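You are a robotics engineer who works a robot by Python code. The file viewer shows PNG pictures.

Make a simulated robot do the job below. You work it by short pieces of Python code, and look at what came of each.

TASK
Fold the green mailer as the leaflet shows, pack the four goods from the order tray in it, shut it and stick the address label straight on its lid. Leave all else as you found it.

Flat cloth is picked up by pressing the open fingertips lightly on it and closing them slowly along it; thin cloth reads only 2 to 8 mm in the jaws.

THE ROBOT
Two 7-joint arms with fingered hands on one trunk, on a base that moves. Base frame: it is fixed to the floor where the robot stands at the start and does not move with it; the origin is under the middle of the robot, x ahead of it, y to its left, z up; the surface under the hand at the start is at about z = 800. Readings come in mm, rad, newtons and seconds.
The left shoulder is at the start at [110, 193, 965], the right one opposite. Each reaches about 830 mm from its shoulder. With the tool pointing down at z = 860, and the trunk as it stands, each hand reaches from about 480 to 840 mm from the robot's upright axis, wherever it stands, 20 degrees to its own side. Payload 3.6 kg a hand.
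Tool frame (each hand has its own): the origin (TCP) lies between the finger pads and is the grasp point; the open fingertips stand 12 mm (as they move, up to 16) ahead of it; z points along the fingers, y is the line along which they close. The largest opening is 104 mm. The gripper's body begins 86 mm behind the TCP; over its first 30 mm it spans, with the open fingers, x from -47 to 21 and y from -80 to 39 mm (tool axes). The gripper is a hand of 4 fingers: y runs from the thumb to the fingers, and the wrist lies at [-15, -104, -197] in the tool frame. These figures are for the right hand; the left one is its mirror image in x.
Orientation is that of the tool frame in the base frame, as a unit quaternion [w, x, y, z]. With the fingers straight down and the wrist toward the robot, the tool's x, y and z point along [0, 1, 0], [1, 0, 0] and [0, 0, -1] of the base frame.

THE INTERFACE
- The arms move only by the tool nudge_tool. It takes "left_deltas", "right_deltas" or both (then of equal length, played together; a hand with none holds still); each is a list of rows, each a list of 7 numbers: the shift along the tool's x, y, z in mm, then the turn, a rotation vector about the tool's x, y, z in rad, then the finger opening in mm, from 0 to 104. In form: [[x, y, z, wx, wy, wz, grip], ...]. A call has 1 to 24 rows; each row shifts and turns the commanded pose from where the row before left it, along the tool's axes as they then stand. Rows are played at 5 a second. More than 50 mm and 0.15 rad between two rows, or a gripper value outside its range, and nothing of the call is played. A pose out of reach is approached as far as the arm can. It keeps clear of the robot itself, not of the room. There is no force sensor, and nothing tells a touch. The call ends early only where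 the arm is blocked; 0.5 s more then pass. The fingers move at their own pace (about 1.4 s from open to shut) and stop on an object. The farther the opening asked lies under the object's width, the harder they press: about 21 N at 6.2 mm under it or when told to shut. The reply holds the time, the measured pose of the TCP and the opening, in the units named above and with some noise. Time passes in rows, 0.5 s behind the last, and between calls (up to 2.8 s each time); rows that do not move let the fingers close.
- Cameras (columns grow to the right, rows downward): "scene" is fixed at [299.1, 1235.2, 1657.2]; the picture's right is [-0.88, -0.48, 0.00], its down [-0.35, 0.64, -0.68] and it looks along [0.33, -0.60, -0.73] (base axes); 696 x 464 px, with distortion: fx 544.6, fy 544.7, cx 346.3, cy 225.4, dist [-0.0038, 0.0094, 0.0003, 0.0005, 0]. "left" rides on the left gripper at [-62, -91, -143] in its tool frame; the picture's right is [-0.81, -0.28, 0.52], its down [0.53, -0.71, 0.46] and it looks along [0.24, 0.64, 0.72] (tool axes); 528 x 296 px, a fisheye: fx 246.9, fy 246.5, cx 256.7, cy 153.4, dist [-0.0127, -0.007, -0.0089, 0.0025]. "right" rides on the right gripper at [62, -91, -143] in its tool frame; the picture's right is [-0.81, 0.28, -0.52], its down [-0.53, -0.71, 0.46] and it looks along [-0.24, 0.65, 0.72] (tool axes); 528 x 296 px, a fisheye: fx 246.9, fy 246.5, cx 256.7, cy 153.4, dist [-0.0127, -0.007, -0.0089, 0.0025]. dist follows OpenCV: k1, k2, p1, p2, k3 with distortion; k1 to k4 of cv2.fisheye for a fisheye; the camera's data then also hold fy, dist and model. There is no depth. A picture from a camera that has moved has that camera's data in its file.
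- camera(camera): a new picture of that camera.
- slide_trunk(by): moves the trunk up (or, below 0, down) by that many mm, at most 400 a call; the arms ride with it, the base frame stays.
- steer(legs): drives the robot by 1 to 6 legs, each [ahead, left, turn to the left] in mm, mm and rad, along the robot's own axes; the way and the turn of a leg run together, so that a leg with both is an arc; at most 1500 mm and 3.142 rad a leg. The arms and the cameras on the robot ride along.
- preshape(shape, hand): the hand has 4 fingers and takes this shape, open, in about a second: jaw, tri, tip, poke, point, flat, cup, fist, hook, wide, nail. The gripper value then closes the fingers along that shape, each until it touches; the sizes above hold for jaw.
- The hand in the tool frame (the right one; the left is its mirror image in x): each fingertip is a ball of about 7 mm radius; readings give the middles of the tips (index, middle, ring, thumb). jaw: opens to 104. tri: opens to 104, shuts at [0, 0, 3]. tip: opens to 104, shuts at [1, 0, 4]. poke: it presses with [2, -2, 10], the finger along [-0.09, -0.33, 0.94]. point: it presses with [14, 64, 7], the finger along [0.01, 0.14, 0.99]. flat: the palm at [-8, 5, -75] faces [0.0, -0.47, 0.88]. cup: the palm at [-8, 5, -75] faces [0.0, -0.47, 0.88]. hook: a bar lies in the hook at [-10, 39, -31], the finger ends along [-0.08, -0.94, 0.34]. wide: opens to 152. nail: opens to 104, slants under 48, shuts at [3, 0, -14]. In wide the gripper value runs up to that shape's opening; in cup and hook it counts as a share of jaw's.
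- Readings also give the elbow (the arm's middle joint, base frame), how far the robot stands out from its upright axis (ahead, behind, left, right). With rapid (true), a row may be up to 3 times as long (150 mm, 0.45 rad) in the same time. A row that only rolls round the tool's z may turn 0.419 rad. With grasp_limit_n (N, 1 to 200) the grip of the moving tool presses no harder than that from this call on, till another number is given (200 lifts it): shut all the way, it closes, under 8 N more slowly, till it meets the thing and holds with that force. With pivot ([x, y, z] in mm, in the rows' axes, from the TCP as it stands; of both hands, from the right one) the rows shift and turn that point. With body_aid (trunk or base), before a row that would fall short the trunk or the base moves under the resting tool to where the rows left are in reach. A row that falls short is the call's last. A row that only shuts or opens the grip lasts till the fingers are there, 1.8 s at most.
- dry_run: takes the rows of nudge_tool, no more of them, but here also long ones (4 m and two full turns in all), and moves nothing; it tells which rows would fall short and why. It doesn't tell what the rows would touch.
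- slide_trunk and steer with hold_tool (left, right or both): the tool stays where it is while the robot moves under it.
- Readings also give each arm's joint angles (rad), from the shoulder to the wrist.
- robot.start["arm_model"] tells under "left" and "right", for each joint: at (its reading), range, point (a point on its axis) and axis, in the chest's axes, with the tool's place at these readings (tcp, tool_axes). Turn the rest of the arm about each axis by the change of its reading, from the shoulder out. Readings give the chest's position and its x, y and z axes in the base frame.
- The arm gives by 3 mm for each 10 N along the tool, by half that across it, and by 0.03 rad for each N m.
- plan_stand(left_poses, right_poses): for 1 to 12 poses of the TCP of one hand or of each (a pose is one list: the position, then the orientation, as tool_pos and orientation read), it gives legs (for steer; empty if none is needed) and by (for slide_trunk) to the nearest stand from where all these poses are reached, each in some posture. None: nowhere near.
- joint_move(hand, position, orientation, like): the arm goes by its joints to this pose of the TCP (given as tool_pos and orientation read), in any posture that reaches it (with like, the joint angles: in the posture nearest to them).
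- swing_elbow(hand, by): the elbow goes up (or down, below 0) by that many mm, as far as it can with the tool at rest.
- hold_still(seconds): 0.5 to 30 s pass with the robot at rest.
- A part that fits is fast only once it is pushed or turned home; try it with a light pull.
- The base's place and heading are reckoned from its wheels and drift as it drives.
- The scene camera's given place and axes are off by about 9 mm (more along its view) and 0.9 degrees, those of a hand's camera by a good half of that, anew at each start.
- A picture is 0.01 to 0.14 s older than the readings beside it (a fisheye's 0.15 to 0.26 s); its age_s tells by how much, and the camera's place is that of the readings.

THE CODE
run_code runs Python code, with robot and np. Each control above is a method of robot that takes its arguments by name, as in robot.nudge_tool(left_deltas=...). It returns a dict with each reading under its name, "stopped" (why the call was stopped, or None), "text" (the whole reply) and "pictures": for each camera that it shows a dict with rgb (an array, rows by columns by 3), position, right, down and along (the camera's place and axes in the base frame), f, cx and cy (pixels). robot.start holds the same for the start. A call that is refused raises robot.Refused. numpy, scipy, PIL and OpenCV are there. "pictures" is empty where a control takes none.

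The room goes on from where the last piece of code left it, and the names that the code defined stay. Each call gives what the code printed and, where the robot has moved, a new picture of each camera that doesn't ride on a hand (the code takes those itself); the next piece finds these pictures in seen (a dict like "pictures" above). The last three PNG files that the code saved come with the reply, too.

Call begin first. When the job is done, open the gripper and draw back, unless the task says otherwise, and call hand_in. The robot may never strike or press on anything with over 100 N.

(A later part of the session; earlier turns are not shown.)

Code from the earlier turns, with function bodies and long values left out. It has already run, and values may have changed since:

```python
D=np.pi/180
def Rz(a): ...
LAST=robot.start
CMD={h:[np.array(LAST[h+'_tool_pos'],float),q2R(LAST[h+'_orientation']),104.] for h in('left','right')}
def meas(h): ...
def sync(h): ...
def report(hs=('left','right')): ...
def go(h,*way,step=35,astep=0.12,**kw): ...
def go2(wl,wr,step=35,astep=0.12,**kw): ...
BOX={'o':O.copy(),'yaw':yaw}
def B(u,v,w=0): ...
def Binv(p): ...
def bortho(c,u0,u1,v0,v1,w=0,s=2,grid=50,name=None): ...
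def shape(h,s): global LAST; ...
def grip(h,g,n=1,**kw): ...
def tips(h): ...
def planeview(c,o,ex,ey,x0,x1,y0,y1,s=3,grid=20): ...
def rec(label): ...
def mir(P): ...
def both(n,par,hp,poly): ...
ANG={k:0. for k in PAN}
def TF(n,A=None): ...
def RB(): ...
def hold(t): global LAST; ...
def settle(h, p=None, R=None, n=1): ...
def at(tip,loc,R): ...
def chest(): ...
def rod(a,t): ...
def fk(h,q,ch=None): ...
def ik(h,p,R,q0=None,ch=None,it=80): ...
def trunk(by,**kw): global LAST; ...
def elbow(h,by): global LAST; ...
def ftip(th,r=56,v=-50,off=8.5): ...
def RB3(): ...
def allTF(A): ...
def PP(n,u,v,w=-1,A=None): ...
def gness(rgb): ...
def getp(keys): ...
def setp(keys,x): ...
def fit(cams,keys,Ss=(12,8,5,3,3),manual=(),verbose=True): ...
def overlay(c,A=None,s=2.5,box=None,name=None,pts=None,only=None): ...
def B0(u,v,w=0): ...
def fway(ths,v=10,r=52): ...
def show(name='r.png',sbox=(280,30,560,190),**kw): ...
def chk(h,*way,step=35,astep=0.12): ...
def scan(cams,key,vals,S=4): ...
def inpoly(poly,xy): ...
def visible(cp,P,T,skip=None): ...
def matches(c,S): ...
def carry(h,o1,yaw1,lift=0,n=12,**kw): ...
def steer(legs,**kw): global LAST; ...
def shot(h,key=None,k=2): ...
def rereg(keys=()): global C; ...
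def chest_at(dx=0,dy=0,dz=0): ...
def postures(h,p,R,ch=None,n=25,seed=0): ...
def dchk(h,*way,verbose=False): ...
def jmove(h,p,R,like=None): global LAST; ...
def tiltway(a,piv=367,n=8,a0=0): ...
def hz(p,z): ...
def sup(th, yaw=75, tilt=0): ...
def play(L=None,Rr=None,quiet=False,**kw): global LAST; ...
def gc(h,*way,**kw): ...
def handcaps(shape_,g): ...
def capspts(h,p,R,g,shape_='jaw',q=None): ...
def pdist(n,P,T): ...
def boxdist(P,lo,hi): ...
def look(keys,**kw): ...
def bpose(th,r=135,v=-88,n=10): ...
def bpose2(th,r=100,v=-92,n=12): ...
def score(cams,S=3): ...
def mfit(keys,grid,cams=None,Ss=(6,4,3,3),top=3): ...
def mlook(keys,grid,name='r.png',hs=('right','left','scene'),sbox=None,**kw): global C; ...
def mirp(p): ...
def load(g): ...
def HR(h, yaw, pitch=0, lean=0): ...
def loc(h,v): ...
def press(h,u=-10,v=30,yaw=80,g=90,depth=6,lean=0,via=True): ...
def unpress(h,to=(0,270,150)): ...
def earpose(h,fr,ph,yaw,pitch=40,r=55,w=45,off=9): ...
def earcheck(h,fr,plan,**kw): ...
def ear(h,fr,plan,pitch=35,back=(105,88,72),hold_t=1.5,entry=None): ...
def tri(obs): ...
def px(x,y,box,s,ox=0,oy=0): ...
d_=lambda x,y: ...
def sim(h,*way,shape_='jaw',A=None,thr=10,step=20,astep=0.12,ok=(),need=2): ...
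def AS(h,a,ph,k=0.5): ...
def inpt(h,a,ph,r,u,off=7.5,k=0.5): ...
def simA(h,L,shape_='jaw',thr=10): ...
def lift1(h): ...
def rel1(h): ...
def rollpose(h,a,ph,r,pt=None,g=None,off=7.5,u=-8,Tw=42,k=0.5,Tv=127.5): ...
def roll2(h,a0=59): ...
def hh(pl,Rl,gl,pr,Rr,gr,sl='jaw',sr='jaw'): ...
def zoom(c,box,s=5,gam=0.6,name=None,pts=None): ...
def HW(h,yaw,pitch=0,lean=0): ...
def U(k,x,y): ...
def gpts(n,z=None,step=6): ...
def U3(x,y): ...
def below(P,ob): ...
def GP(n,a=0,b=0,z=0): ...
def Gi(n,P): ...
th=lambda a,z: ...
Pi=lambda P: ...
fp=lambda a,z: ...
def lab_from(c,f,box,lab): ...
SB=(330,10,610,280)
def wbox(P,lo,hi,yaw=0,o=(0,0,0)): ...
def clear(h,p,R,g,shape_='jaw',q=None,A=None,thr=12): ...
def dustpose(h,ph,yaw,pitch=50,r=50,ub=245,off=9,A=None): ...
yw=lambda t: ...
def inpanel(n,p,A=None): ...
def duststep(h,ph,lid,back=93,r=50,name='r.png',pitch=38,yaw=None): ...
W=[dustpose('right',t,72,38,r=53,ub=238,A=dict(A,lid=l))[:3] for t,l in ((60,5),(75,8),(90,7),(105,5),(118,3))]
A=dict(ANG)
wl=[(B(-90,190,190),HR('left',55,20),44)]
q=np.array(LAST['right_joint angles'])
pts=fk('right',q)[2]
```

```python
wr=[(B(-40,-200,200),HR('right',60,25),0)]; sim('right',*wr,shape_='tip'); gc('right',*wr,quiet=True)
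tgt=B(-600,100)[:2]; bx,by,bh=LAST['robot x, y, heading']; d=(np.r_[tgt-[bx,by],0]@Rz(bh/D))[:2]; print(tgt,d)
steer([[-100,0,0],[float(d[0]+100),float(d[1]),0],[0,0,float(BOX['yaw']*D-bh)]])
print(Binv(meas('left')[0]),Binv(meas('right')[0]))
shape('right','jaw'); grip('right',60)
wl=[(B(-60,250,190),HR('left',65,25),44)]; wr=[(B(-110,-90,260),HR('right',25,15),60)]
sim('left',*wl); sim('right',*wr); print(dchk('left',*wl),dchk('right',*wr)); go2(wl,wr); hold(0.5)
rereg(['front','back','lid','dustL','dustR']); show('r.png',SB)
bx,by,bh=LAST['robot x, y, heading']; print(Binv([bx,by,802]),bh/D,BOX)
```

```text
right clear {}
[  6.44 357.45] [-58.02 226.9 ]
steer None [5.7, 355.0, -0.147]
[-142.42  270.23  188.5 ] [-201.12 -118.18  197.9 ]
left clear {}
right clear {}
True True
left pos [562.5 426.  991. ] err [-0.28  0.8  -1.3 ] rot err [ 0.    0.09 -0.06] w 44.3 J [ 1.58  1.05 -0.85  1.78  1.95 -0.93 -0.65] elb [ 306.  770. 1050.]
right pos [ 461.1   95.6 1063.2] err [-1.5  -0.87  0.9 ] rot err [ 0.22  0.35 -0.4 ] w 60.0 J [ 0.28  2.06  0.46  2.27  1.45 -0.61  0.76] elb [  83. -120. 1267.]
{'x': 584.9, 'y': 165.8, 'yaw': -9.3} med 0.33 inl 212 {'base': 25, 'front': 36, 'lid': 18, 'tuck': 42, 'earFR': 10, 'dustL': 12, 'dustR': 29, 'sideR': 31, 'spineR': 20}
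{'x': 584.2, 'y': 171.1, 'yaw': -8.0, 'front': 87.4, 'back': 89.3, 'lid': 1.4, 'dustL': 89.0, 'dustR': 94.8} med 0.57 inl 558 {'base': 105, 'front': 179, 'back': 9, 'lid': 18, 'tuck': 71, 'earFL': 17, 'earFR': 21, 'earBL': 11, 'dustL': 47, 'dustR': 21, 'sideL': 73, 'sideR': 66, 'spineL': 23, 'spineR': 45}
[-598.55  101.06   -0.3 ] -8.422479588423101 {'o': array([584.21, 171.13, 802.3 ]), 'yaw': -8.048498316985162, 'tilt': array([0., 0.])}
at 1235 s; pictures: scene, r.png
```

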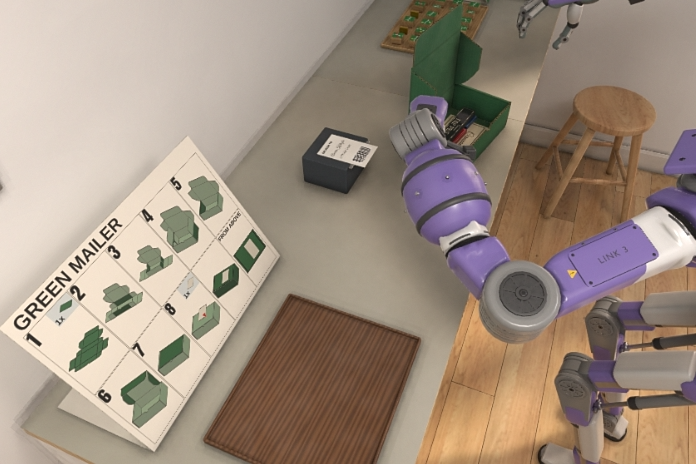

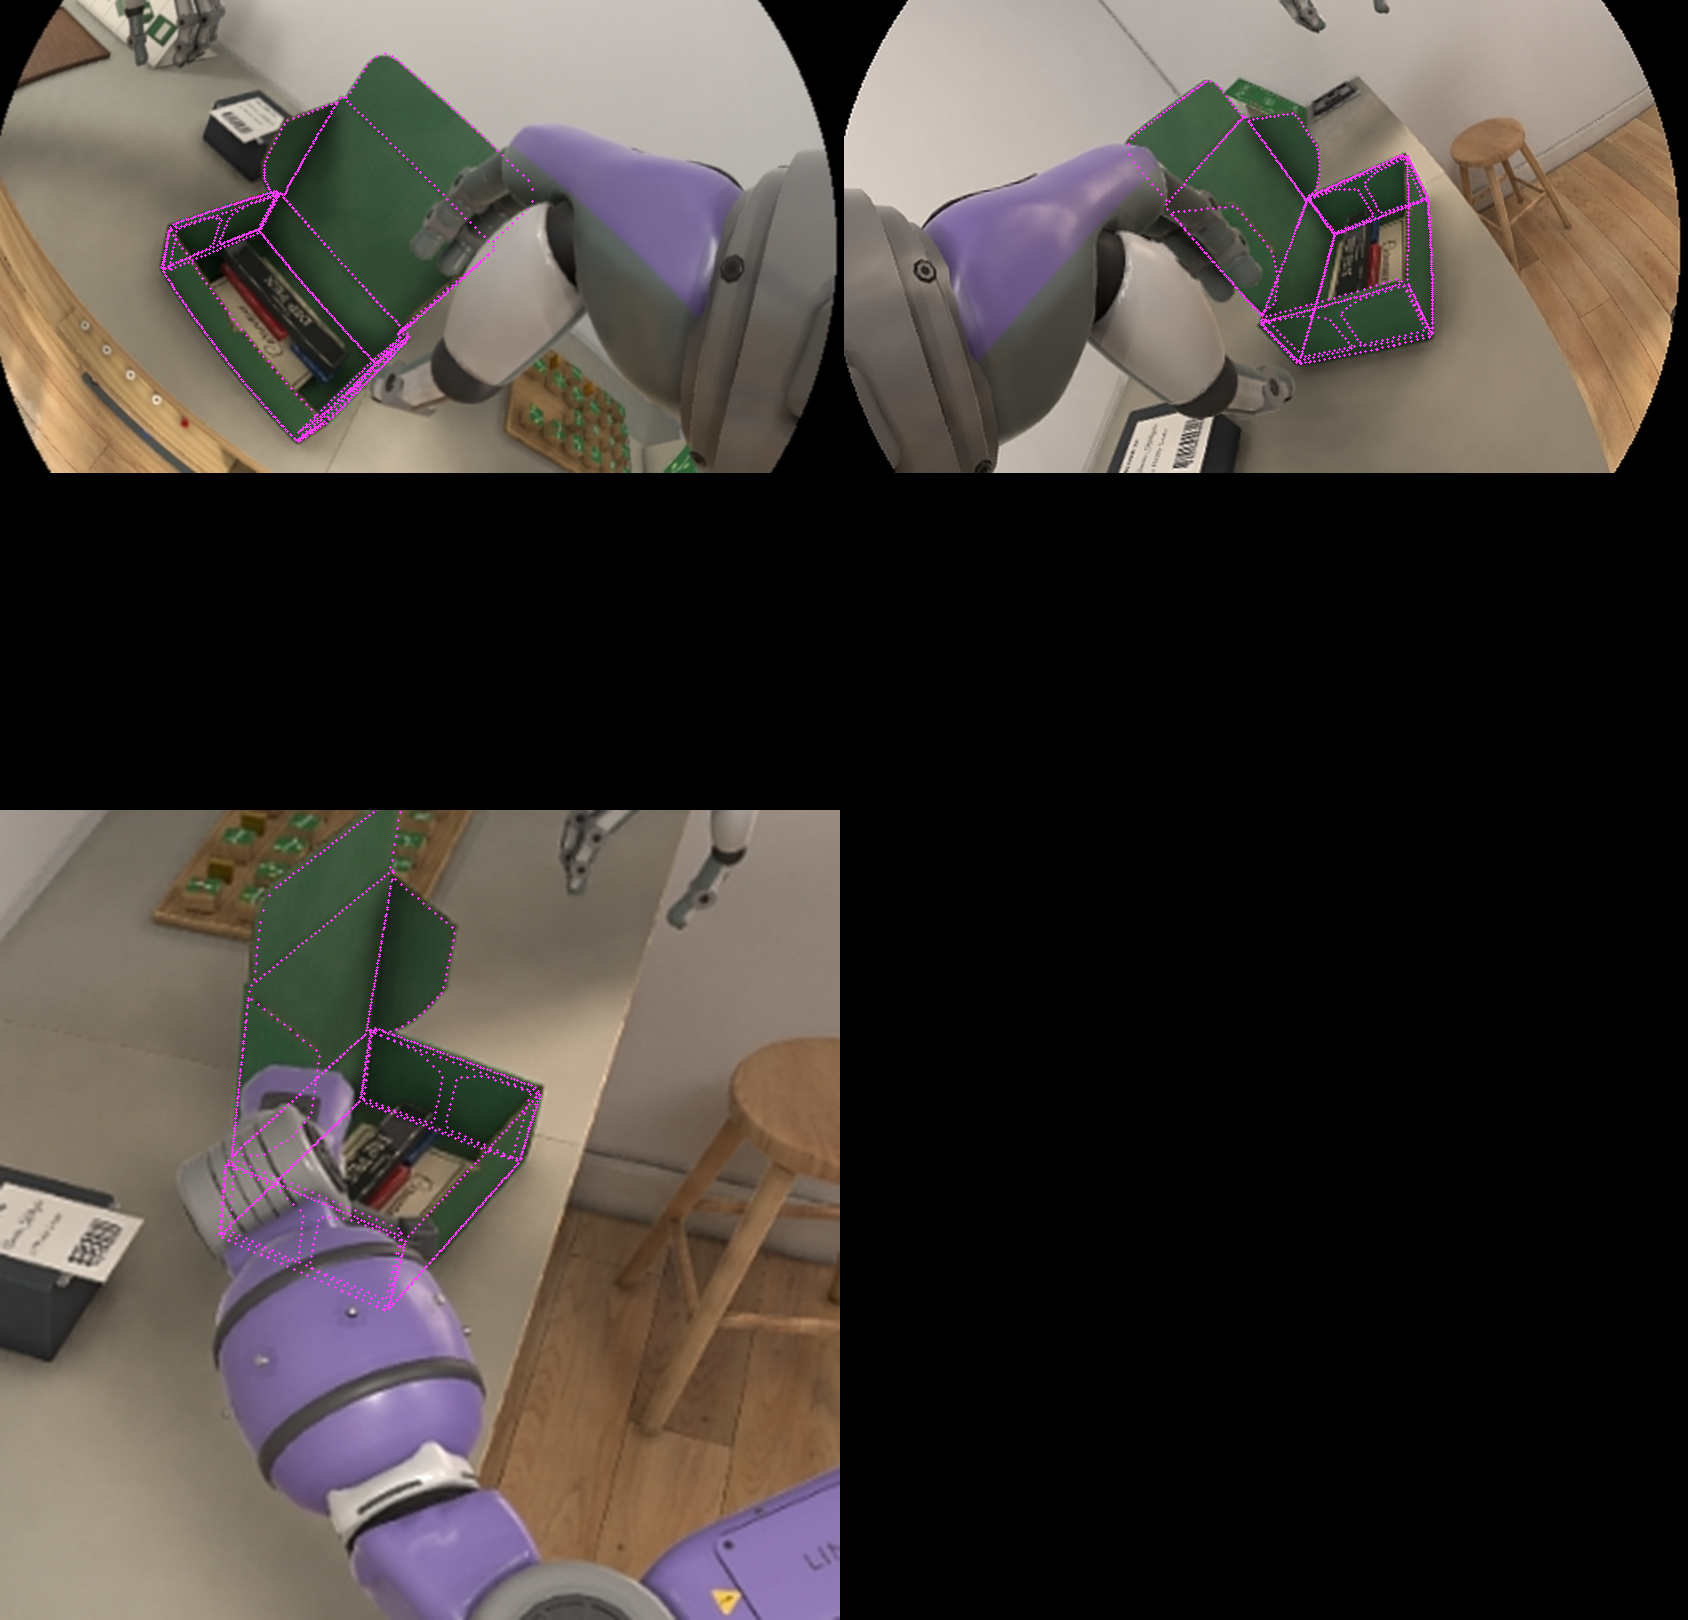

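```python
def tuckpin(lid,ph,lag=0,r=57,v=0,g=0,back=90):
    A=dict(ANG); A.update(lid=lid,tuck=ph,back=back)
    return PP('tuck',300.5+r,v,-1,A),HR('right',0,back-90+lid+ph-lag),g,A
PATH=[(0,0,0),(8,4,0),(16,12,0),(18,24,2),(17,40,5),(14,58,8),(10,76,10),(5,92,12),(2,104,14)]
L=[tuckpin(*a,back=90) for a in PATH]
simA('right',L,'jaw')
p0,R0=tuckpin(ANG['lid'],0,back=ANG['back'])[:2]
w0=[(B(-30,-30,345),HR('right',5,5),50),(p0+[0,0,50],R0,50),(p0,R0,50)]
sim('right',*w0); print(dchk('right',*w0,*[l[:3] for l in L]))
shape('right','tri'); grip('right',50); hold(0.6)
gc('right',*w0[:2],quiet=True); settle('right'); go('right',w0[2],step=12); hold(0.5)
print(LAST['right_fingertips']); print(inpanel('tuck',tips('right')))
mlook(['x','y','yaw','back','lid','tuck'],{})
```

```text
0 [ 77.   0. 280.] g 0 ik 53.0 {('tuck', 't1'): -4, ('tuck', 't0'): -4, ('tuck', 't2'): -4, ('tuck', 'tt'): -3, ('tuck', 'f2'): 2, ('tuck', 'f1'): 2, ('tuck', 'f0'): 2, ('tuck', 'th'): 7}
1 [ 44.   0. 277.] g 0 ik 1.2 {('tuck', 't1'): -4, ('tuck', 't0'): -4, ('tuck', 't2'): -4, ('tuck', 'tt'): -3, ('tuck', 'f2'): 2, ('tuck', 'f1'): 2, ('tuck', 'f0'): 2, ('tuck', 'th'): 7}
2 [  9.  -0. 267.] g 0 ik 0.1 {('tuck', 't1'): -4, ('tuck', 't0'): -4, ('tuck', 't2'): -4, ('tuck', 'tt'): -3, ('tuck', 'f2'): 2, ('tuck', 'f1'): 2, ('tuck', 'f0'): 2, ('tuck', 'th'): 7}
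3 [ -8.   0. 257.] g 0 ik 0.0 {('tuck', 't1'): -4, ('tuck', 't0'): -4, ('tuck', 't2'): -4, ('tuck', 'tt'): -3, ('tuck', 'f1'): 2, ('tuck', 'f0'): 2, ('tuck', 'f2'): 3, ('tuck', 'th'): 7}
4 [-15.  -0. 247.] g 0 ik 0.0 {('tuck', 't1'): -4, ('tuck', 't0'): -4, ('tuck', 't2'): -4, ('tuck', 'tt'): -3, ('tuck', 'f2'): 3, ('tuck', 'f1'): 3, ('tuck', 'f0'): 3, ('tuck', 'th'): 6}
5 [-14.  -0. 236.] g 0 ik 0.0 {('tuck', 't1'): -5, ('tuck', 't0'): -5, ('tuck', 't2'): -4, ('tuck', 'tt'): -3, ('tuck', 'f1'): 3, ('tuck', 'f0'): 3, ('tuck', 'f2'): 4, ('tuck', 'th'): 6}
6 [ -6.  -0. 224.] g 0 ik 0.0 {('tuck', 't1'): -5, ('tuck', 't0'): -5, ('tuck', 't2'): -4, ('tuck', 'tt'): -3, ('tuck', 'f1'): 3, ('tuck', 'f0'): 3, ('tuck', 'f2'): 4, ('tuck', 'th'): 5}
7 [  7.   0. 215.] g 0 ik 2.4 {('tuck', 't1'): -5, ('tuck', 't0'): -5, ('tuck', 't2'): -4, ('tuck', 'tt'): -3, ('tuck', 'f2'): 4, ('tuck', 'f1'): 4, ('tuck', 'f0'): 4, ('tuck', 'th'): 5}
8 [ 17.   0. 207.] g 0 ik 17.5 {('tuck', 't1'): -5, ('tuck', 't0'): -5, ('tuck', 't2'): -4, ('tuck', 'tt'): -2, ('tuck', 'f1'): 4, ('tuck', 'f0'): 4, ('tuck', 'th'): 5, ('tuck', 'f2'): 5}
right clear {}
right 24 rows: right hand would fall short: row 5, 6 (row 5: joint 2 at its end (1 is at the shoulder); short by 13.0 mm and 0.017 rad; another posture of the arm reaches the last pose; with body_aid the robot looks for a place from which the rows are in reach)
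False
right 9 rows: right hand would fall short: row 8, 9 (row 8: joint 2 at its end (1 is at the shoulder); short by 24.0 mm and 0.017 rad; another posture of the arm reaches the last pose; with body_aid the robot looks for a place from which the rows are in reach)
Traceback (most recent call last):
  File "code187", line 11, in <module>
    gc('right',*w0[:2],quiet=True); settle('right'); go('right',w0[2],step=12); hold(0.5)
    ~~^^^^^^^^^^^^^^^^^^^^^^^^^^^^
  File "code59", line 19, in gc
    assert dchk(h,*way),'not in reach'
           ~~~~^^^^^^^^
AssertionError: not in reach
at 1238 s; pictures: scene
```

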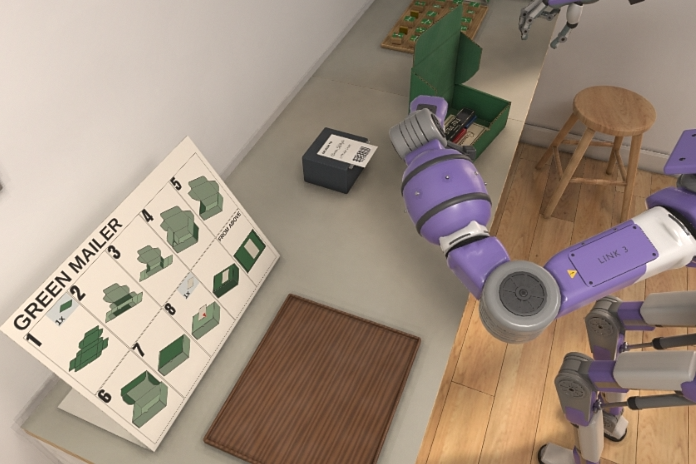

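```python
elbow('right',-200); CMD['right'][2]=50; report(['right'])
w0=[(B(-30,-30,325),HR('right',5,10),50),(p0+[0,0,35],HR('right',0,8),50),(p0,HR('right',0,8),50)]
print(dchk('right',*w0,verbose=True)); print(dchk('right',*w0,*[l[:3] for l in L[1:]],verbose=True))
```

```text
right pos [ 461.9   94.7 1065.1] err [-0.7  -1.77  2.8 ] rot err [-0.05 -0.02 -0.44] w 50.2 J [-1.01  1.84  1.96  2.27  1.33 -1.11  0.64] elb [ 121. -151. 1136.]
right pos [ 461.9   94.7 1065.1] err [-0.7  -1.77  2.8 ] rot err [-0.05 -0.02 -0.44] w 50.2 J [-1.01  1.84  1.96  2.27  1.33 -1.11  0.64] elb [ 121. -151. 1136.]
right 10 rows: right hand would fall short: row 8 (row 8: joint 2 at its end (1 is at the shoulder); short by 26.0 mm and 0.017 rad; another posture of the arm reaches the last pose; with body_aid the robot looks for a place from which the rows are in reach)
False
right 23 rows: right hand would fall short: row 7 (row 7: joint 2 at its end (1 is at the shoulder); short by 24.0 mm and 0.017 rad; another posture of the arm reaches the last pose; with body_aid the robot looks for a place from which the rows are in reach)
False
at 1241 s; pictures: scene
```

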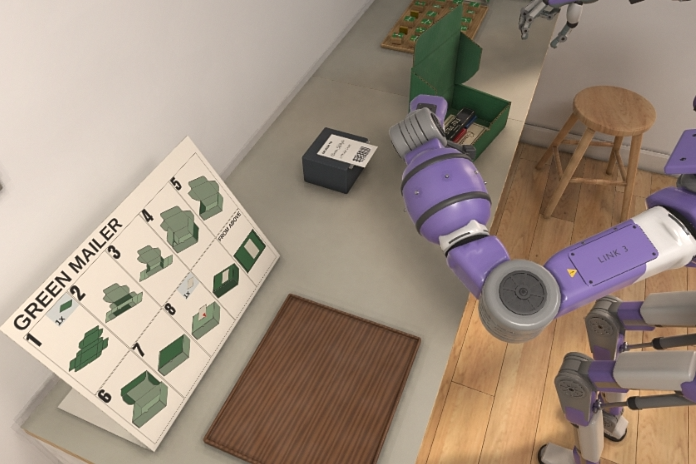

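```python
def chain(h,q,poses):
    out=[]
    for p,R in poses:
        q,e,a,pts=ik(h,p,R,q); out.append((q.copy(),e,a,pts[3]))
    return out
poses=[(B(-60,-50,320),HR('right',10,10)),(p0+[0,0,35],HR('right',0,8))]+[l[:2] for l in L]
for seed in ([1.24,0.87,-0.48,2.29,1.43,-1.58,-0.12],[2.2,0.6,-1.1,1.8,1.6,-1.7,1.0],[2.2,1.1,-1.3,1.8,1.6,-1.2,1.0]):
    print('seed',seed)
    for q,e,a,el in chain('right',np.array(seed),poses): print(q.round(2),round(e,1),round(a,1),el.round())
```

```text
seed [1.24, 0.87, -0.48, 2.29, 1.43, -1.58, -0.12]
[ 1.87  0.65 -0.59  2.    0.98 -1.88  0.71] 0.0 0.0 [ 283.  -56. 1083.]
[ 2.04  0.33 -0.81  1.36  0.7  -1.68  0.64] 0.0 0.0 [ 342.   30. 1119.]
[ 2.03  0.3  -0.82  1.23  0.75 -1.7   0.6 ] 0.0 0.0 [ 347.   42. 1116.]
[ 1.89  0.44 -0.82  1.66  0.65 -1.69  0.77] 0.0 0.0 [ 324.    2. 1077.]
[ 1.73  0.58 -0.85  2.05  0.41 -1.62  0.95] 0.0 0.0 [ 291.  -33. 1038.]
[ 1.61  0.66 -0.92  2.23  0.14 -1.54  1.06] 0.0 0.0 [ 265.  -49. 1012.]
[ 1.48  0.71 -1.    2.3  -0.2  -1.41  1.17] 0.0 0.0 [239. -58. 985.]
[ 1.35  0.73 -1.06  2.26 -0.58 -1.28  1.32] 0.0 0.0 [216. -59. 960.]
[ 1.26  0.71 -1.11  2.13 -0.98 -1.17  1.54] 0.0 0.0 [202. -52. 939.]
[ 1.22  0.67 -1.13  1.96 -1.27 -1.14  1.76] 0.0 0.0 [203. -40. 927.]
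[ 1.22  0.62 -1.15  1.8  -1.48 -1.16  1.94] 0.1 0.0 [208. -28. 920.]
seed [2.2, 0.6, -1.1, 1.8, 1.6, -1.7, 1.0]
[ 2.22  0.88 -1.09  2.    1.21 -1.55  0.87] 0.0 0.0 [ 236.  -98. 1159.]
[ 2.26  0.46 -1.22  1.36  1.01 -1.48  0.82] 0.0 0.0 [ 322.    0. 1175.]
[ 2.24  0.41 -1.23  1.23  1.09 -1.51  0.75] 0.0 0.0 [ 331.   14. 1167.]
[ 2.18  0.59 -1.25  1.66  0.92 -1.47  1.  ] 0.0 0.0 [ 304.  -33. 1149.]
[ 2.1   0.74 -1.3   2.05  0.59 -1.45  1.26] 0.0 0.0 [ 276.  -67. 1125.]
[ 2.01  0.79 -1.37  2.23  0.26 -1.47  1.4 ] 0.0 0.0 [ 262.  -79. 1103.]
[ 1.9   0.82 -1.47  2.3  -0.12 -1.47  1.51] 0.0 0.0 [ 253.  -83. 1076.]
[ 1.8   0.81 -1.56  2.26 -0.51 -1.46  1.62] 0.0 0.0 [ 247.  -81. 1048.]
[ 1.71  0.78 -1.63  2.13 -0.86 -1.46  1.77] 0.0 0.0 [ 246.  -73. 1024.]
[ 1.66  0.73 -1.66  1.96 -1.09 -1.47  1.91] 0.1 0.0 [ 251.  -60. 1008.]
[ 1.63  0.67 -1.68  1.8  -1.24 -1.51  2.02] 0.1 0.0 [258. -47. 996.]
seed [2.2, 1.1, -1.3, 1.8, 1.6, -1.2, 1.0]
[ 2.42  0.93 -1.34  2.    1.29 -1.42  0.92] 0.0 0.0 [ 218. -104. 1191.]
[ 2.39  0.49 -1.43  1.36  1.15 -1.37  0.87] 0.0 0.0 [ 312.   -5. 1204.]
[ 2.35  0.44 -1.44  1.23  1.23 -1.4   0.79] 0.0 0.0 [ 323.    9. 1194.]
[ 2.34  0.62 -1.47  1.66  1.03 -1.35  1.08] 0.0 0.0 [ 294.  -38. 1185.]
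[ 2.29  0.76 -1.53  2.05  0.65 -1.36  1.38] 0.1 0.0 [ 268.  -71. 1166.]
[ 2.21  0.81 -1.6   2.23  0.3  -1.42  1.55] 0.0 0.0 [ 260.  -81. 1145.]
[ 2.11  0.82 -1.7   2.3  -0.08 -1.49  1.66] 0.0 0.0 [ 258.  -84. 1118.]
[ 2.    0.8  -1.79  2.26 -0.46 -1.53  1.76] 0.0 0.0 [ 260.  -80. 1089.]
[ 1.91  0.75 -1.87  2.13 -0.79 -1.57  1.88] 0.0 0.0 [ 265.  -70. 1064.]
[ 1.85  0.69 -1.9   1.96 -0.99 -1.61  1.99] 0.1 0.0 [ 273.  -56. 1046.]
[ 1.81  0.64 -1.92  1.8  -1.12 -1.65  2.08] 0.0 0.0 [ 281.  -42. 1031.]
at 1241 s; pictures: none, as the robot has not moved
```

```python
pa,Ra=B(-90,-200,330),HR('right',20,10)
print(dchk('right',(pa,Ra,50)))
gc('right',(pa,Ra,50))
q0=np.array(LAST['right_joint angles'])
q1,e,a,pts=ik('right',pa,Ra,np.array([2.1,0.9,-1.0,2.1,1.3,-1.55,0.8])); print(q1,e)
for t in np.linspace(0,1,7): print(Binv(fk('right',q0+(q1-q0)*t)[0]).round())
```

```text
True
right pos [ 467.8  -14.4 1132.6] err [ 0.71 -0.1   0.3 ] rot err [-0.    0.29 -0.13] w 50.2 J [-0.81  1.81  1.93  1.9   1.61 -1.3   0.27] elb [ 109. -151. 1162.]
[ 2.03  1.28 -0.85  1.9   1.55 -1.4   0.27] 0.00298478890464842
[ -89. -201.  330.]
[-107. -253.  342.]
[-125. -294.  338.]
[-132. -307.  323.]
[-123. -288.  310.]
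[-104. -246.  312.]
[ -90. -200.  330.]
at 1242 s; pictures: scene
```

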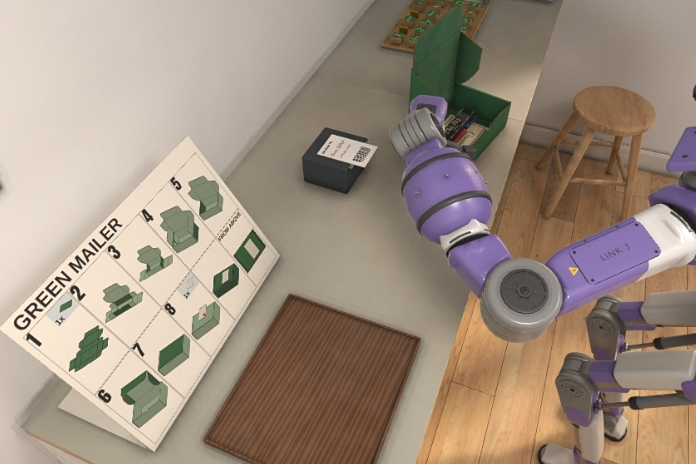

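```python
jmove('right',pa,Ra,like=q1); CMD['right'][2]=50
w0=[(B(-10,-40,325),HR('right',5,10),50),(p0+[0,0,35],HR('right',0,5),50),(p0,HR('right',0,5),50)]
sim('right',*w0); print(dchk('right',*w0,*[l[:3] for l in L[1:]],verbose=True))
gc('right',*w0[:2],quiet=True); settle('right'); go('right',w0[2],step=12); hold(0.5)
print(LAST['right_fingertips']); print(inpanel('tuck',tips('right')))
mlook(['x','y','yaw','back','lid','tuck'],{})
```

```text
jm None
right pos [ 468.5  -13.5 1131.5] err [ 1.41  0.8  -0.8 ] rot err [ 0.    0.3  -0.22] w 50.2 J [-1.15  1.88  2.36  1.9   1.53 -1.43  0.27] elb [ 126. -150. 1129.]
right clear {}
right 24 rows: right hand would fall short: row 8 (row 8: joint 2 at its end (1 is at the shoulder); short by 28.0 mm and 0.035 rad; another posture of the arm reaches the last pose; with body_aid the robot looks for a place from which the rows are in reach)
False
right 10 rows: right hand would fall short: row 9, 10 (row 9: joint 2 at its end (1 is at the shoulder); short by 5.0 mm and 0.0 rad; another posture of the arm reaches the last pose; with body_aid the robot looks for a place from which the rows are in reach)
Traceback (most recent call last):
  File "code191", line 4, in <module>
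    gc('right',*w0[:2],quiet=True); settle('right'); go('right',w0[2],step=12); hold(0.5)
    ~~^^^^^^^^^^^^^^^^^^^^^^^^^^^^
  File "code59", line 19, in gc
    assert dchk(h,*way),'not in reach'
           ~~~~^^^^^^^^
AssertionError: not in reach
at 1248 s; pictures: scene
```

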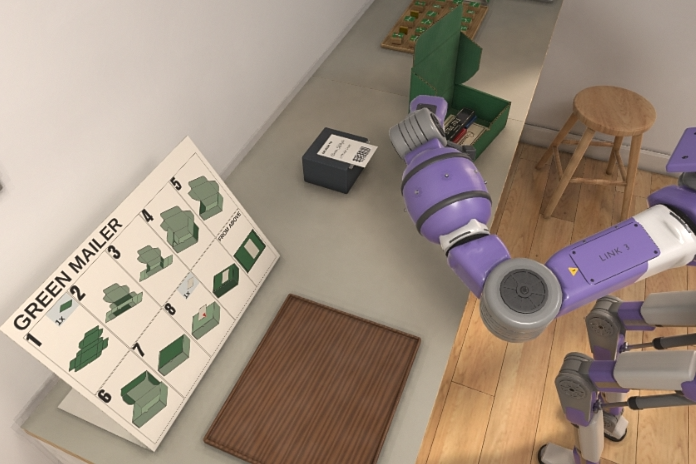

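```python
pa,Ra=B(-60,-230,200),HR('right',55,20)
q0=np.array(LAST['right_joint angles'])
q1,e,a,pts=ik('right',pa,Ra,np.array([1.2,0.9,-0.3,1.8,1.7,-1.4,-0.5])); print(q1,e)
for t in np.linspace(0,1,7): print(Binv(fk('right',q0+(q1-q0)*t)[0]).round())
jmove('right',pa,Ra,like=q1); CMD['right'][2]=50; print(LAST['text'][-700:])
```

```text
[ 1.22  1.03 -0.14  1.52  1.8  -1.42 -0.77] 0.008210668411987568
[ -90. -200.  330.]
[-108. -274.  339.]
[-138. -345.  327.]
[-158. -386.  287.]
[-150. -379.  236.]
[-110. -322.  200.]
[ -60. -230.  200.]
jm None
right pos [ 492.8  -49.  1001.5] err [ 0.2  -0.79 -0.8 ] rot err [ 0.47  0.06 -0.17] w 50.2 J [ 1.22  1.02 -0.12  1.52  1.79 -1.43 -0.77] elb [ 140. -127. 1012.]
3.2]]
left_joint angles: [1.593, 1.056, -0.885, 1.78, 1.97, -0.913, -0.668]
left_elbow: [301.6, 772.1, 1056.2]
right_tool_pos: [492.8, -49.0, 1001.5]
right_orientation: [0.062, 0.363, 0.915, 0.165]
right_width: 50.2
right_shape: tri
right_fingertips: [[9.1, 31.9, 4.0], [-8.9, 32.6, 4.1], [-25.5, -6.9, -54.9], [-0.8, -33.9, 3.5]]
right_joint angles: [1.215, 1.023, -0.119, 1.52, 1.794, -1.428, -0.768]
right_elbow: [140.2, -126.7, 1012.1]
trunk travel left (down, up): [-358.0, 178.0]
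robot x, y, heading: [5.7, 355.0, -0.147]
stands out: [594.0, 271.0, 528.0, 563.0]
chest position: [64.0, 347.3, 1136.4]
chest axes: [[0.8476, -0.1217, -0.5166], [0.1422, 0.9898, 0.0001], [0.5113, -0.0735, 0.8562]]
at 1252 s; pictures: scene
```

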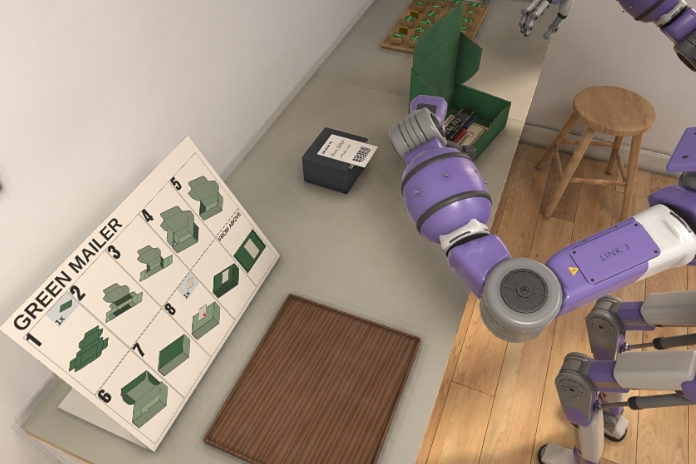

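```python
w0=[(B(30,-190,300),HR('right',35,15),50),(B(70,-80,320),HR('right',10,8),50),(p0+[0,0,35],HR('right',0,5),50),(p0,HR('right',0,5),50)]
sim('right',*w0); print(dchk('right',*w0,*[l[:3] for l in L[1:]],verbose=True))
gc('right',*w0[:3],quiet=True); settle('right'); go('right',w0[3],step=12); hold(0.5)
print(LAST['right_fingertips']); print(inpanel('tuck',tips('right')))
mlook(['x','y','yaw','back','lid','tuck'],{})
print(dchk('right',*[l[:3] for l in L[1:]],verbose=True))
```

```text
right clear {}
right 24 rows: every row is in reach
True
right pos [ 660.9  160.9 1083.2] err [2.05 0.33 1.42] rot err [ 0.26 -0.14  0.02] w 50.2 J [ 2.    0.34 -0.84  1.35  0.72 -1.66  0.66] elb [ 341.   27. 1104.]
[[9.1, 31.9, 4.0], [-8.9, 32.6, 4.1], [-25.5, -6.9, -54.9], [-0.8, -33.9, 3.5]]
[[357.6    9.73 -35.12]
 [357.47  -8.27 -35.83]
 [413.18 -25.15   8.08]
 [353.    -0.17  30.53]]
{'x': 586.6, 'y': 174.0, 'yaw': -8.3, 'back': 91.1, 'lid': -0.6, 'tuck': 0.1} med 0.66 inl 465 {'lid': 37, 'tuck': 106, 'dustL': 52, 'dustR': 59, 'sideL': 55, 'spineL': 17, 'base': 88, 'front': 117, 'back': 1, 'earFL': 1, 'earFR': 22, 'earBL': 12, 'sideR': 61, 'spineR': 41}
right 21 rows: every row is in reach
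True
at 1257 s; pictures: scene, r.png
```

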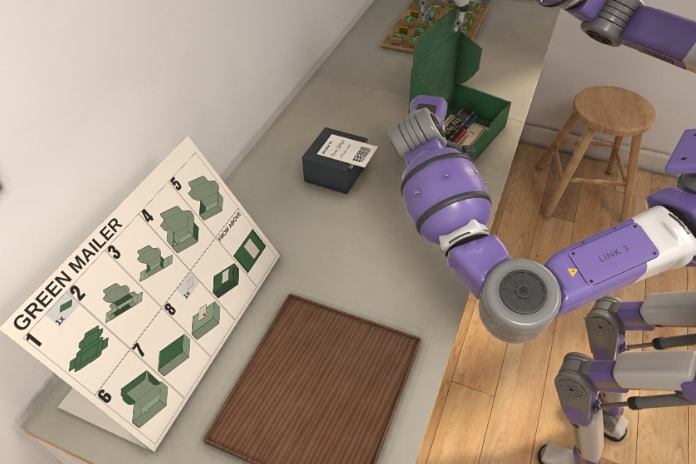

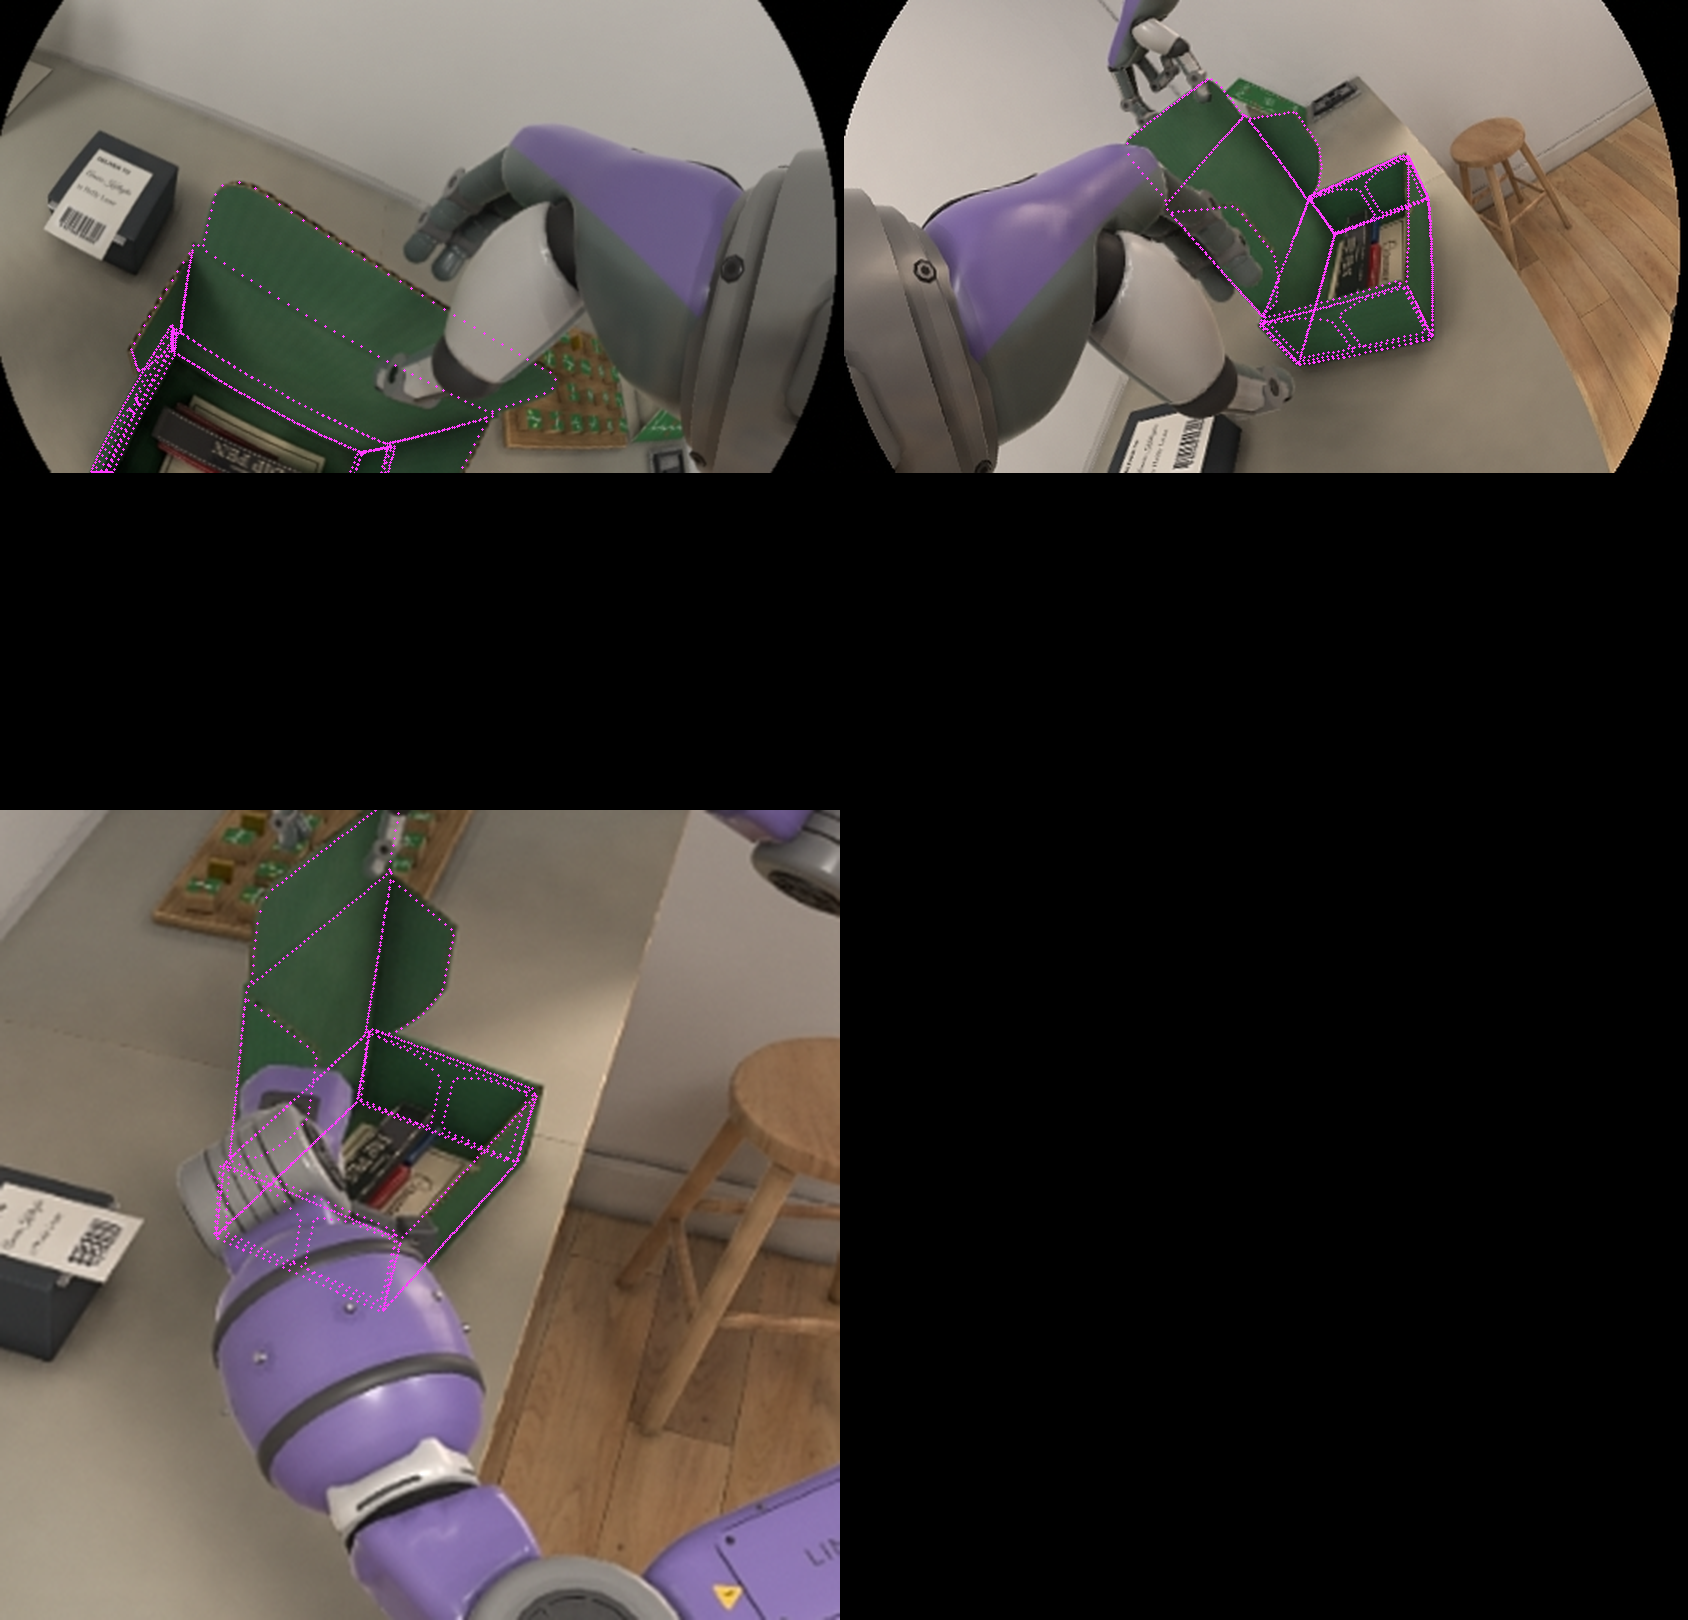

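```python
BOX['o']=np.array([584.5,171.5,802.3]); BOX['yaw']=-8.1; ANG.update(back=89.6,lid=1.0,tuck=0)
go('right',tuckpin(1.0,0,-3,r=55,back=89.6,g=50)[:3],step=5)
grip('right',0,grasp_limit_n=14); hold(0.7); print(LAST['right_width'],inpanel('tuck',tips('right')[[0,1,3]]))
W=[tuckpin(l,ph,lag,r=55,back=90.5)[:3] for l,ph,lag in [(7,4,-3),(13,10,-3),(16,20,-3),(17,30,0),(16,42,2)]]
go('right',*W,step=8,astep=0.06); hold(0.5)
mlook(['x','y','yaw','back','lid','tuck'],{'lid':np.arange(5,35,5),'tuck':np.arange(0,60,10)}); print(inpanel('tuck',tips('right')[[0,1,3]]),LAST['right_width'])
```

```text
right pos [ 661.5  163.1 1081.3] err [2.39 2.22 1.51] rot err [-0.11 -0.45  0.15] w 50.2 J [ 2.    0.33 -0.84  1.32  0.73 -1.66  0.65] elb [ 341.   30. 1107.]
0.6 [[351.58   8.47  -4.45]
 [353.64  -9.13  -5.13]
 [352.02   0.17   8.2 ]]
right pos [ 568.9  175.2 1054.9] err [-2.46  1.83  7.56] rot err [ 0.05 -0.48  0.23] w 0.0 J [ 1.44  0.71 -1.02  2.29 -0.34 -1.36  1.21] elb [230. -58. 978.]
{'x': 585.7, 'y': 171.5, 'yaw': -8.6, 'back': 90.0, 'lid': 23.4, 'tuck': 20.3} med 0.71 inl 406 {'lid': 57, 'tuck': 86, 'dustL': 46, 'dustR': 49, 'sideL': 48, 'spineL': 10, 'base': 87, 'front': 115, 'back': 3, 'earFL': 5, 'earFR': 23, 'earBL': 11, 'sideR': 53, 'spineR': 30}
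[[351.63   8.73 -10.63]
 [352.83  -7.49 -11.15]
 [350.82   0.82   1.48]] 0.0
at 1266 s; pictures: scene, r.png
```

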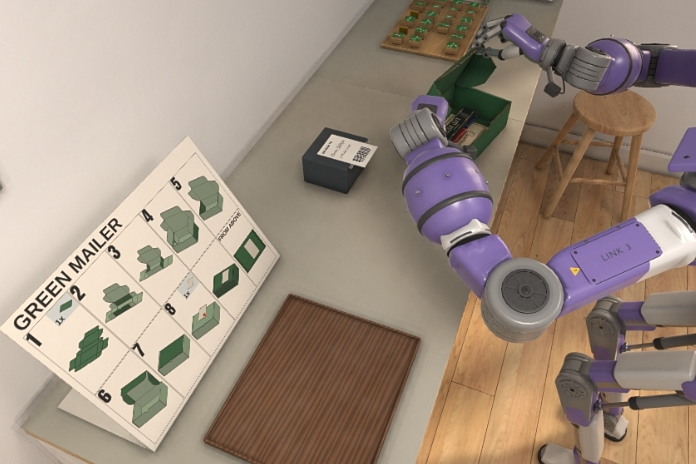

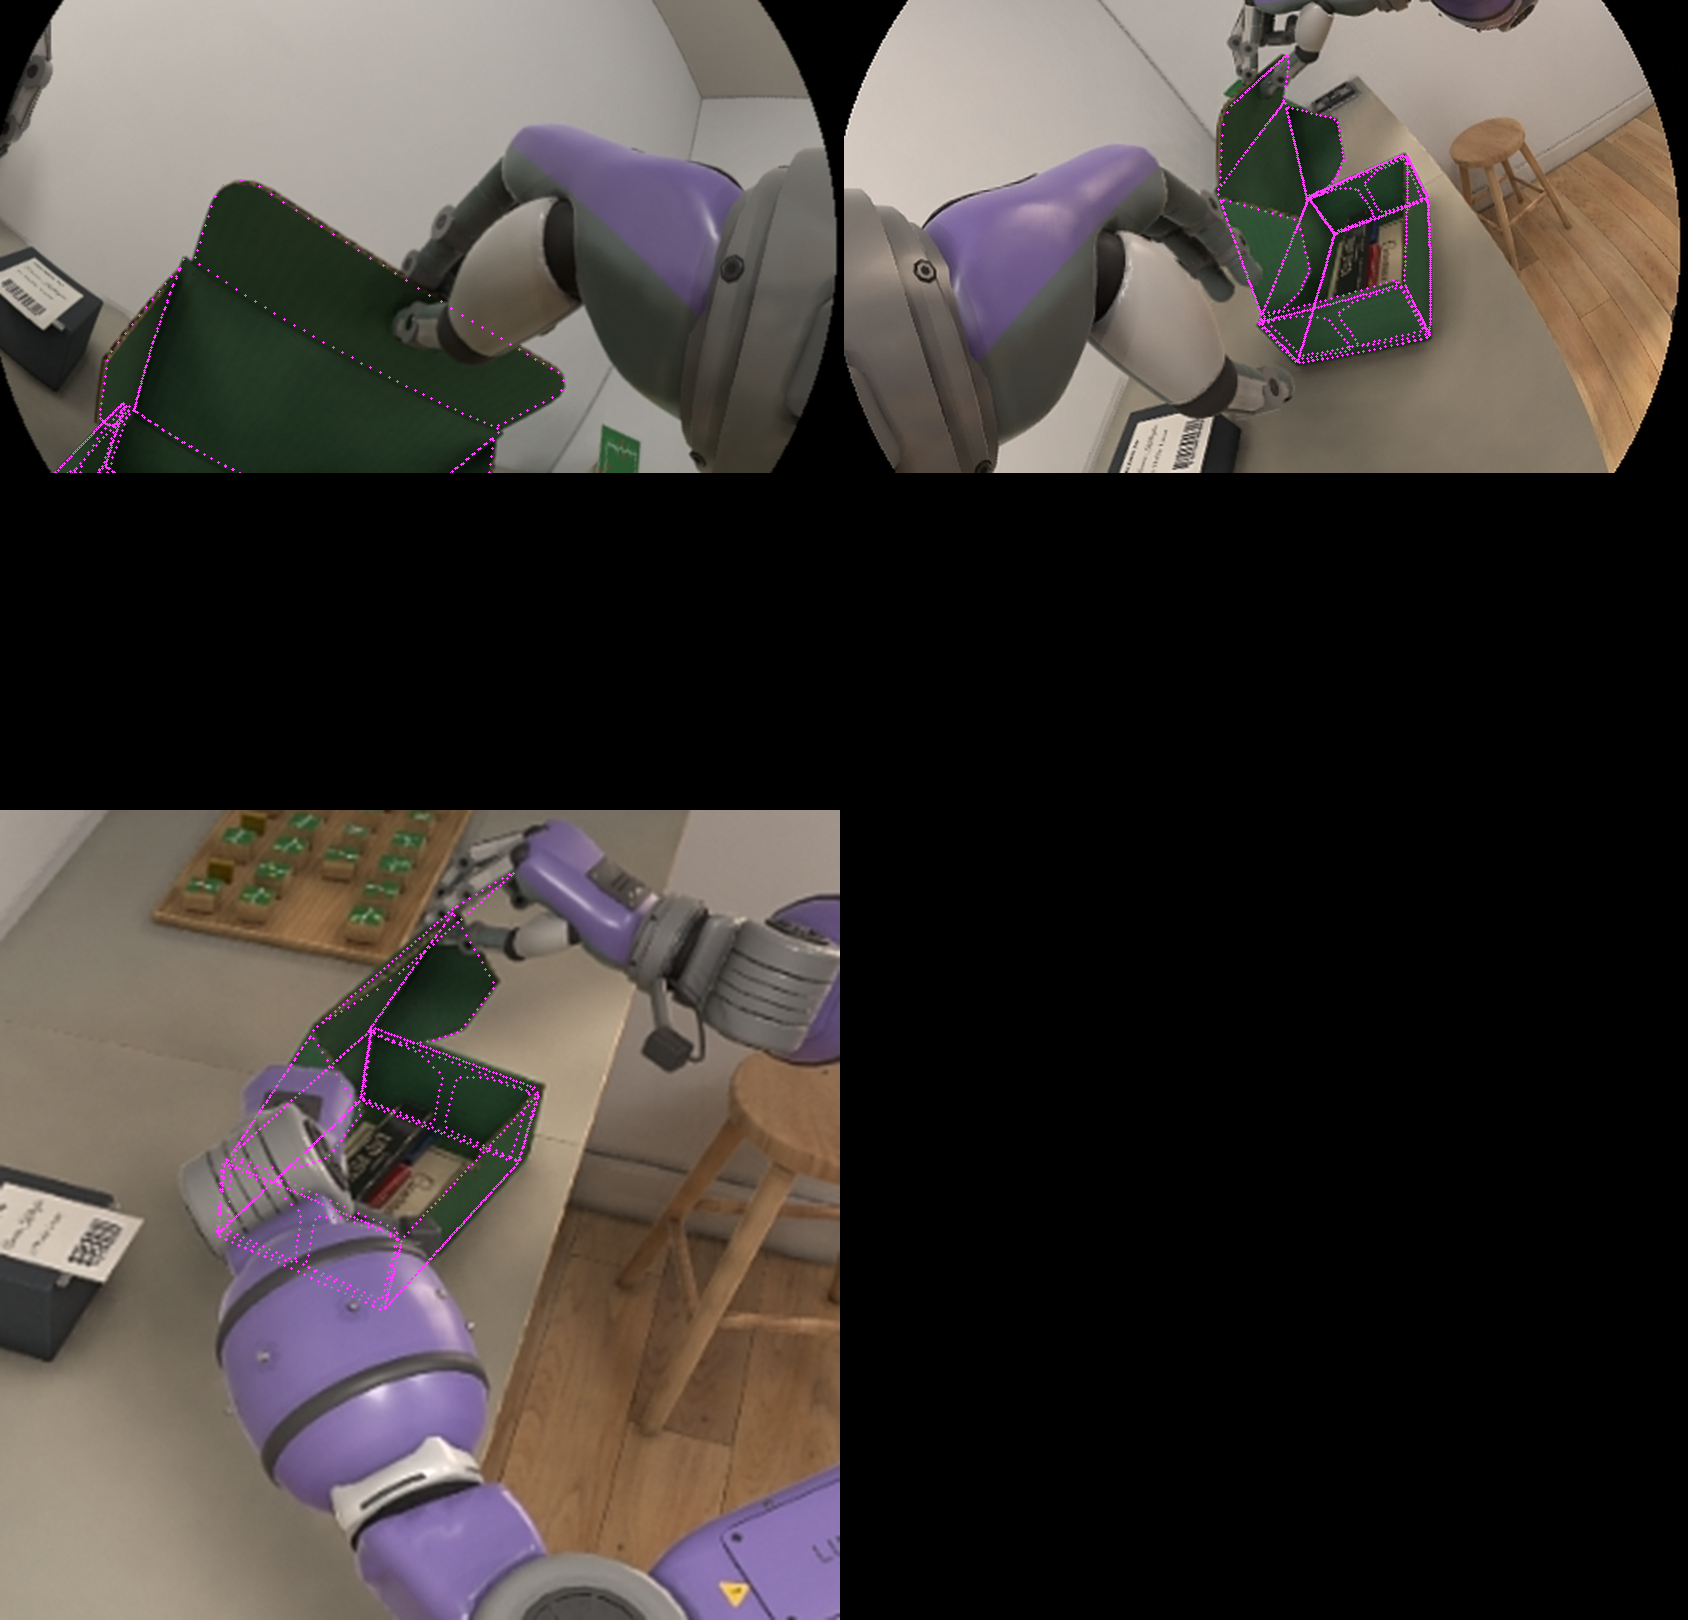

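```python
W=[tuckpin(l,ph,lag,r=55,back=90.5)[:3] for l,ph,lag in [(15,52,4),(13,63,7),(11,74,9)]]
go('right',*W,step=5,astep=0.05); hold(0.5)
mlook(['x','y','yaw','back','lid','tuck'],{'lid':np.arange(5,30,5),'tuck':np.arange(30,90,10)}); print(inpanel('tuck',tips('right')[[0,1,3]]),LAST['right_width'])
```

```text
right pos [ 577.4  174.7 1031.4] err [0.04 1.96 5.31] rot err [-0.16 -0.3   0.11] w 1.2 J [ 1.26  0.7  -1.13  2.12 -1.   -1.18  1.56] elb [203. -50. 944.]
{'x': 625.6, 'y': 166.3, 'yaw': -8.1, 'back': 90.9, 'lid': 29.8, 'tuck': 35.0} med 0.61 inl 456 {'lid': 83, 'tuck': 97, 'dustL': 59, 'dustR': 33, 'sideL': 47, 'spineL': 9, 'base': 88, 'front': 106, 'back': 8, 'earFL': 3, 'earFR': 23, 'earBL': 18, 'sideR': 48, 'spineR': 26}
[[352.74   8.89 -10.51]
 [352.75  -6.91 -10.91]
 [351.5    0.99   2.6 ]] 1.3
at 1269 s; pictures: scene, r.png
```

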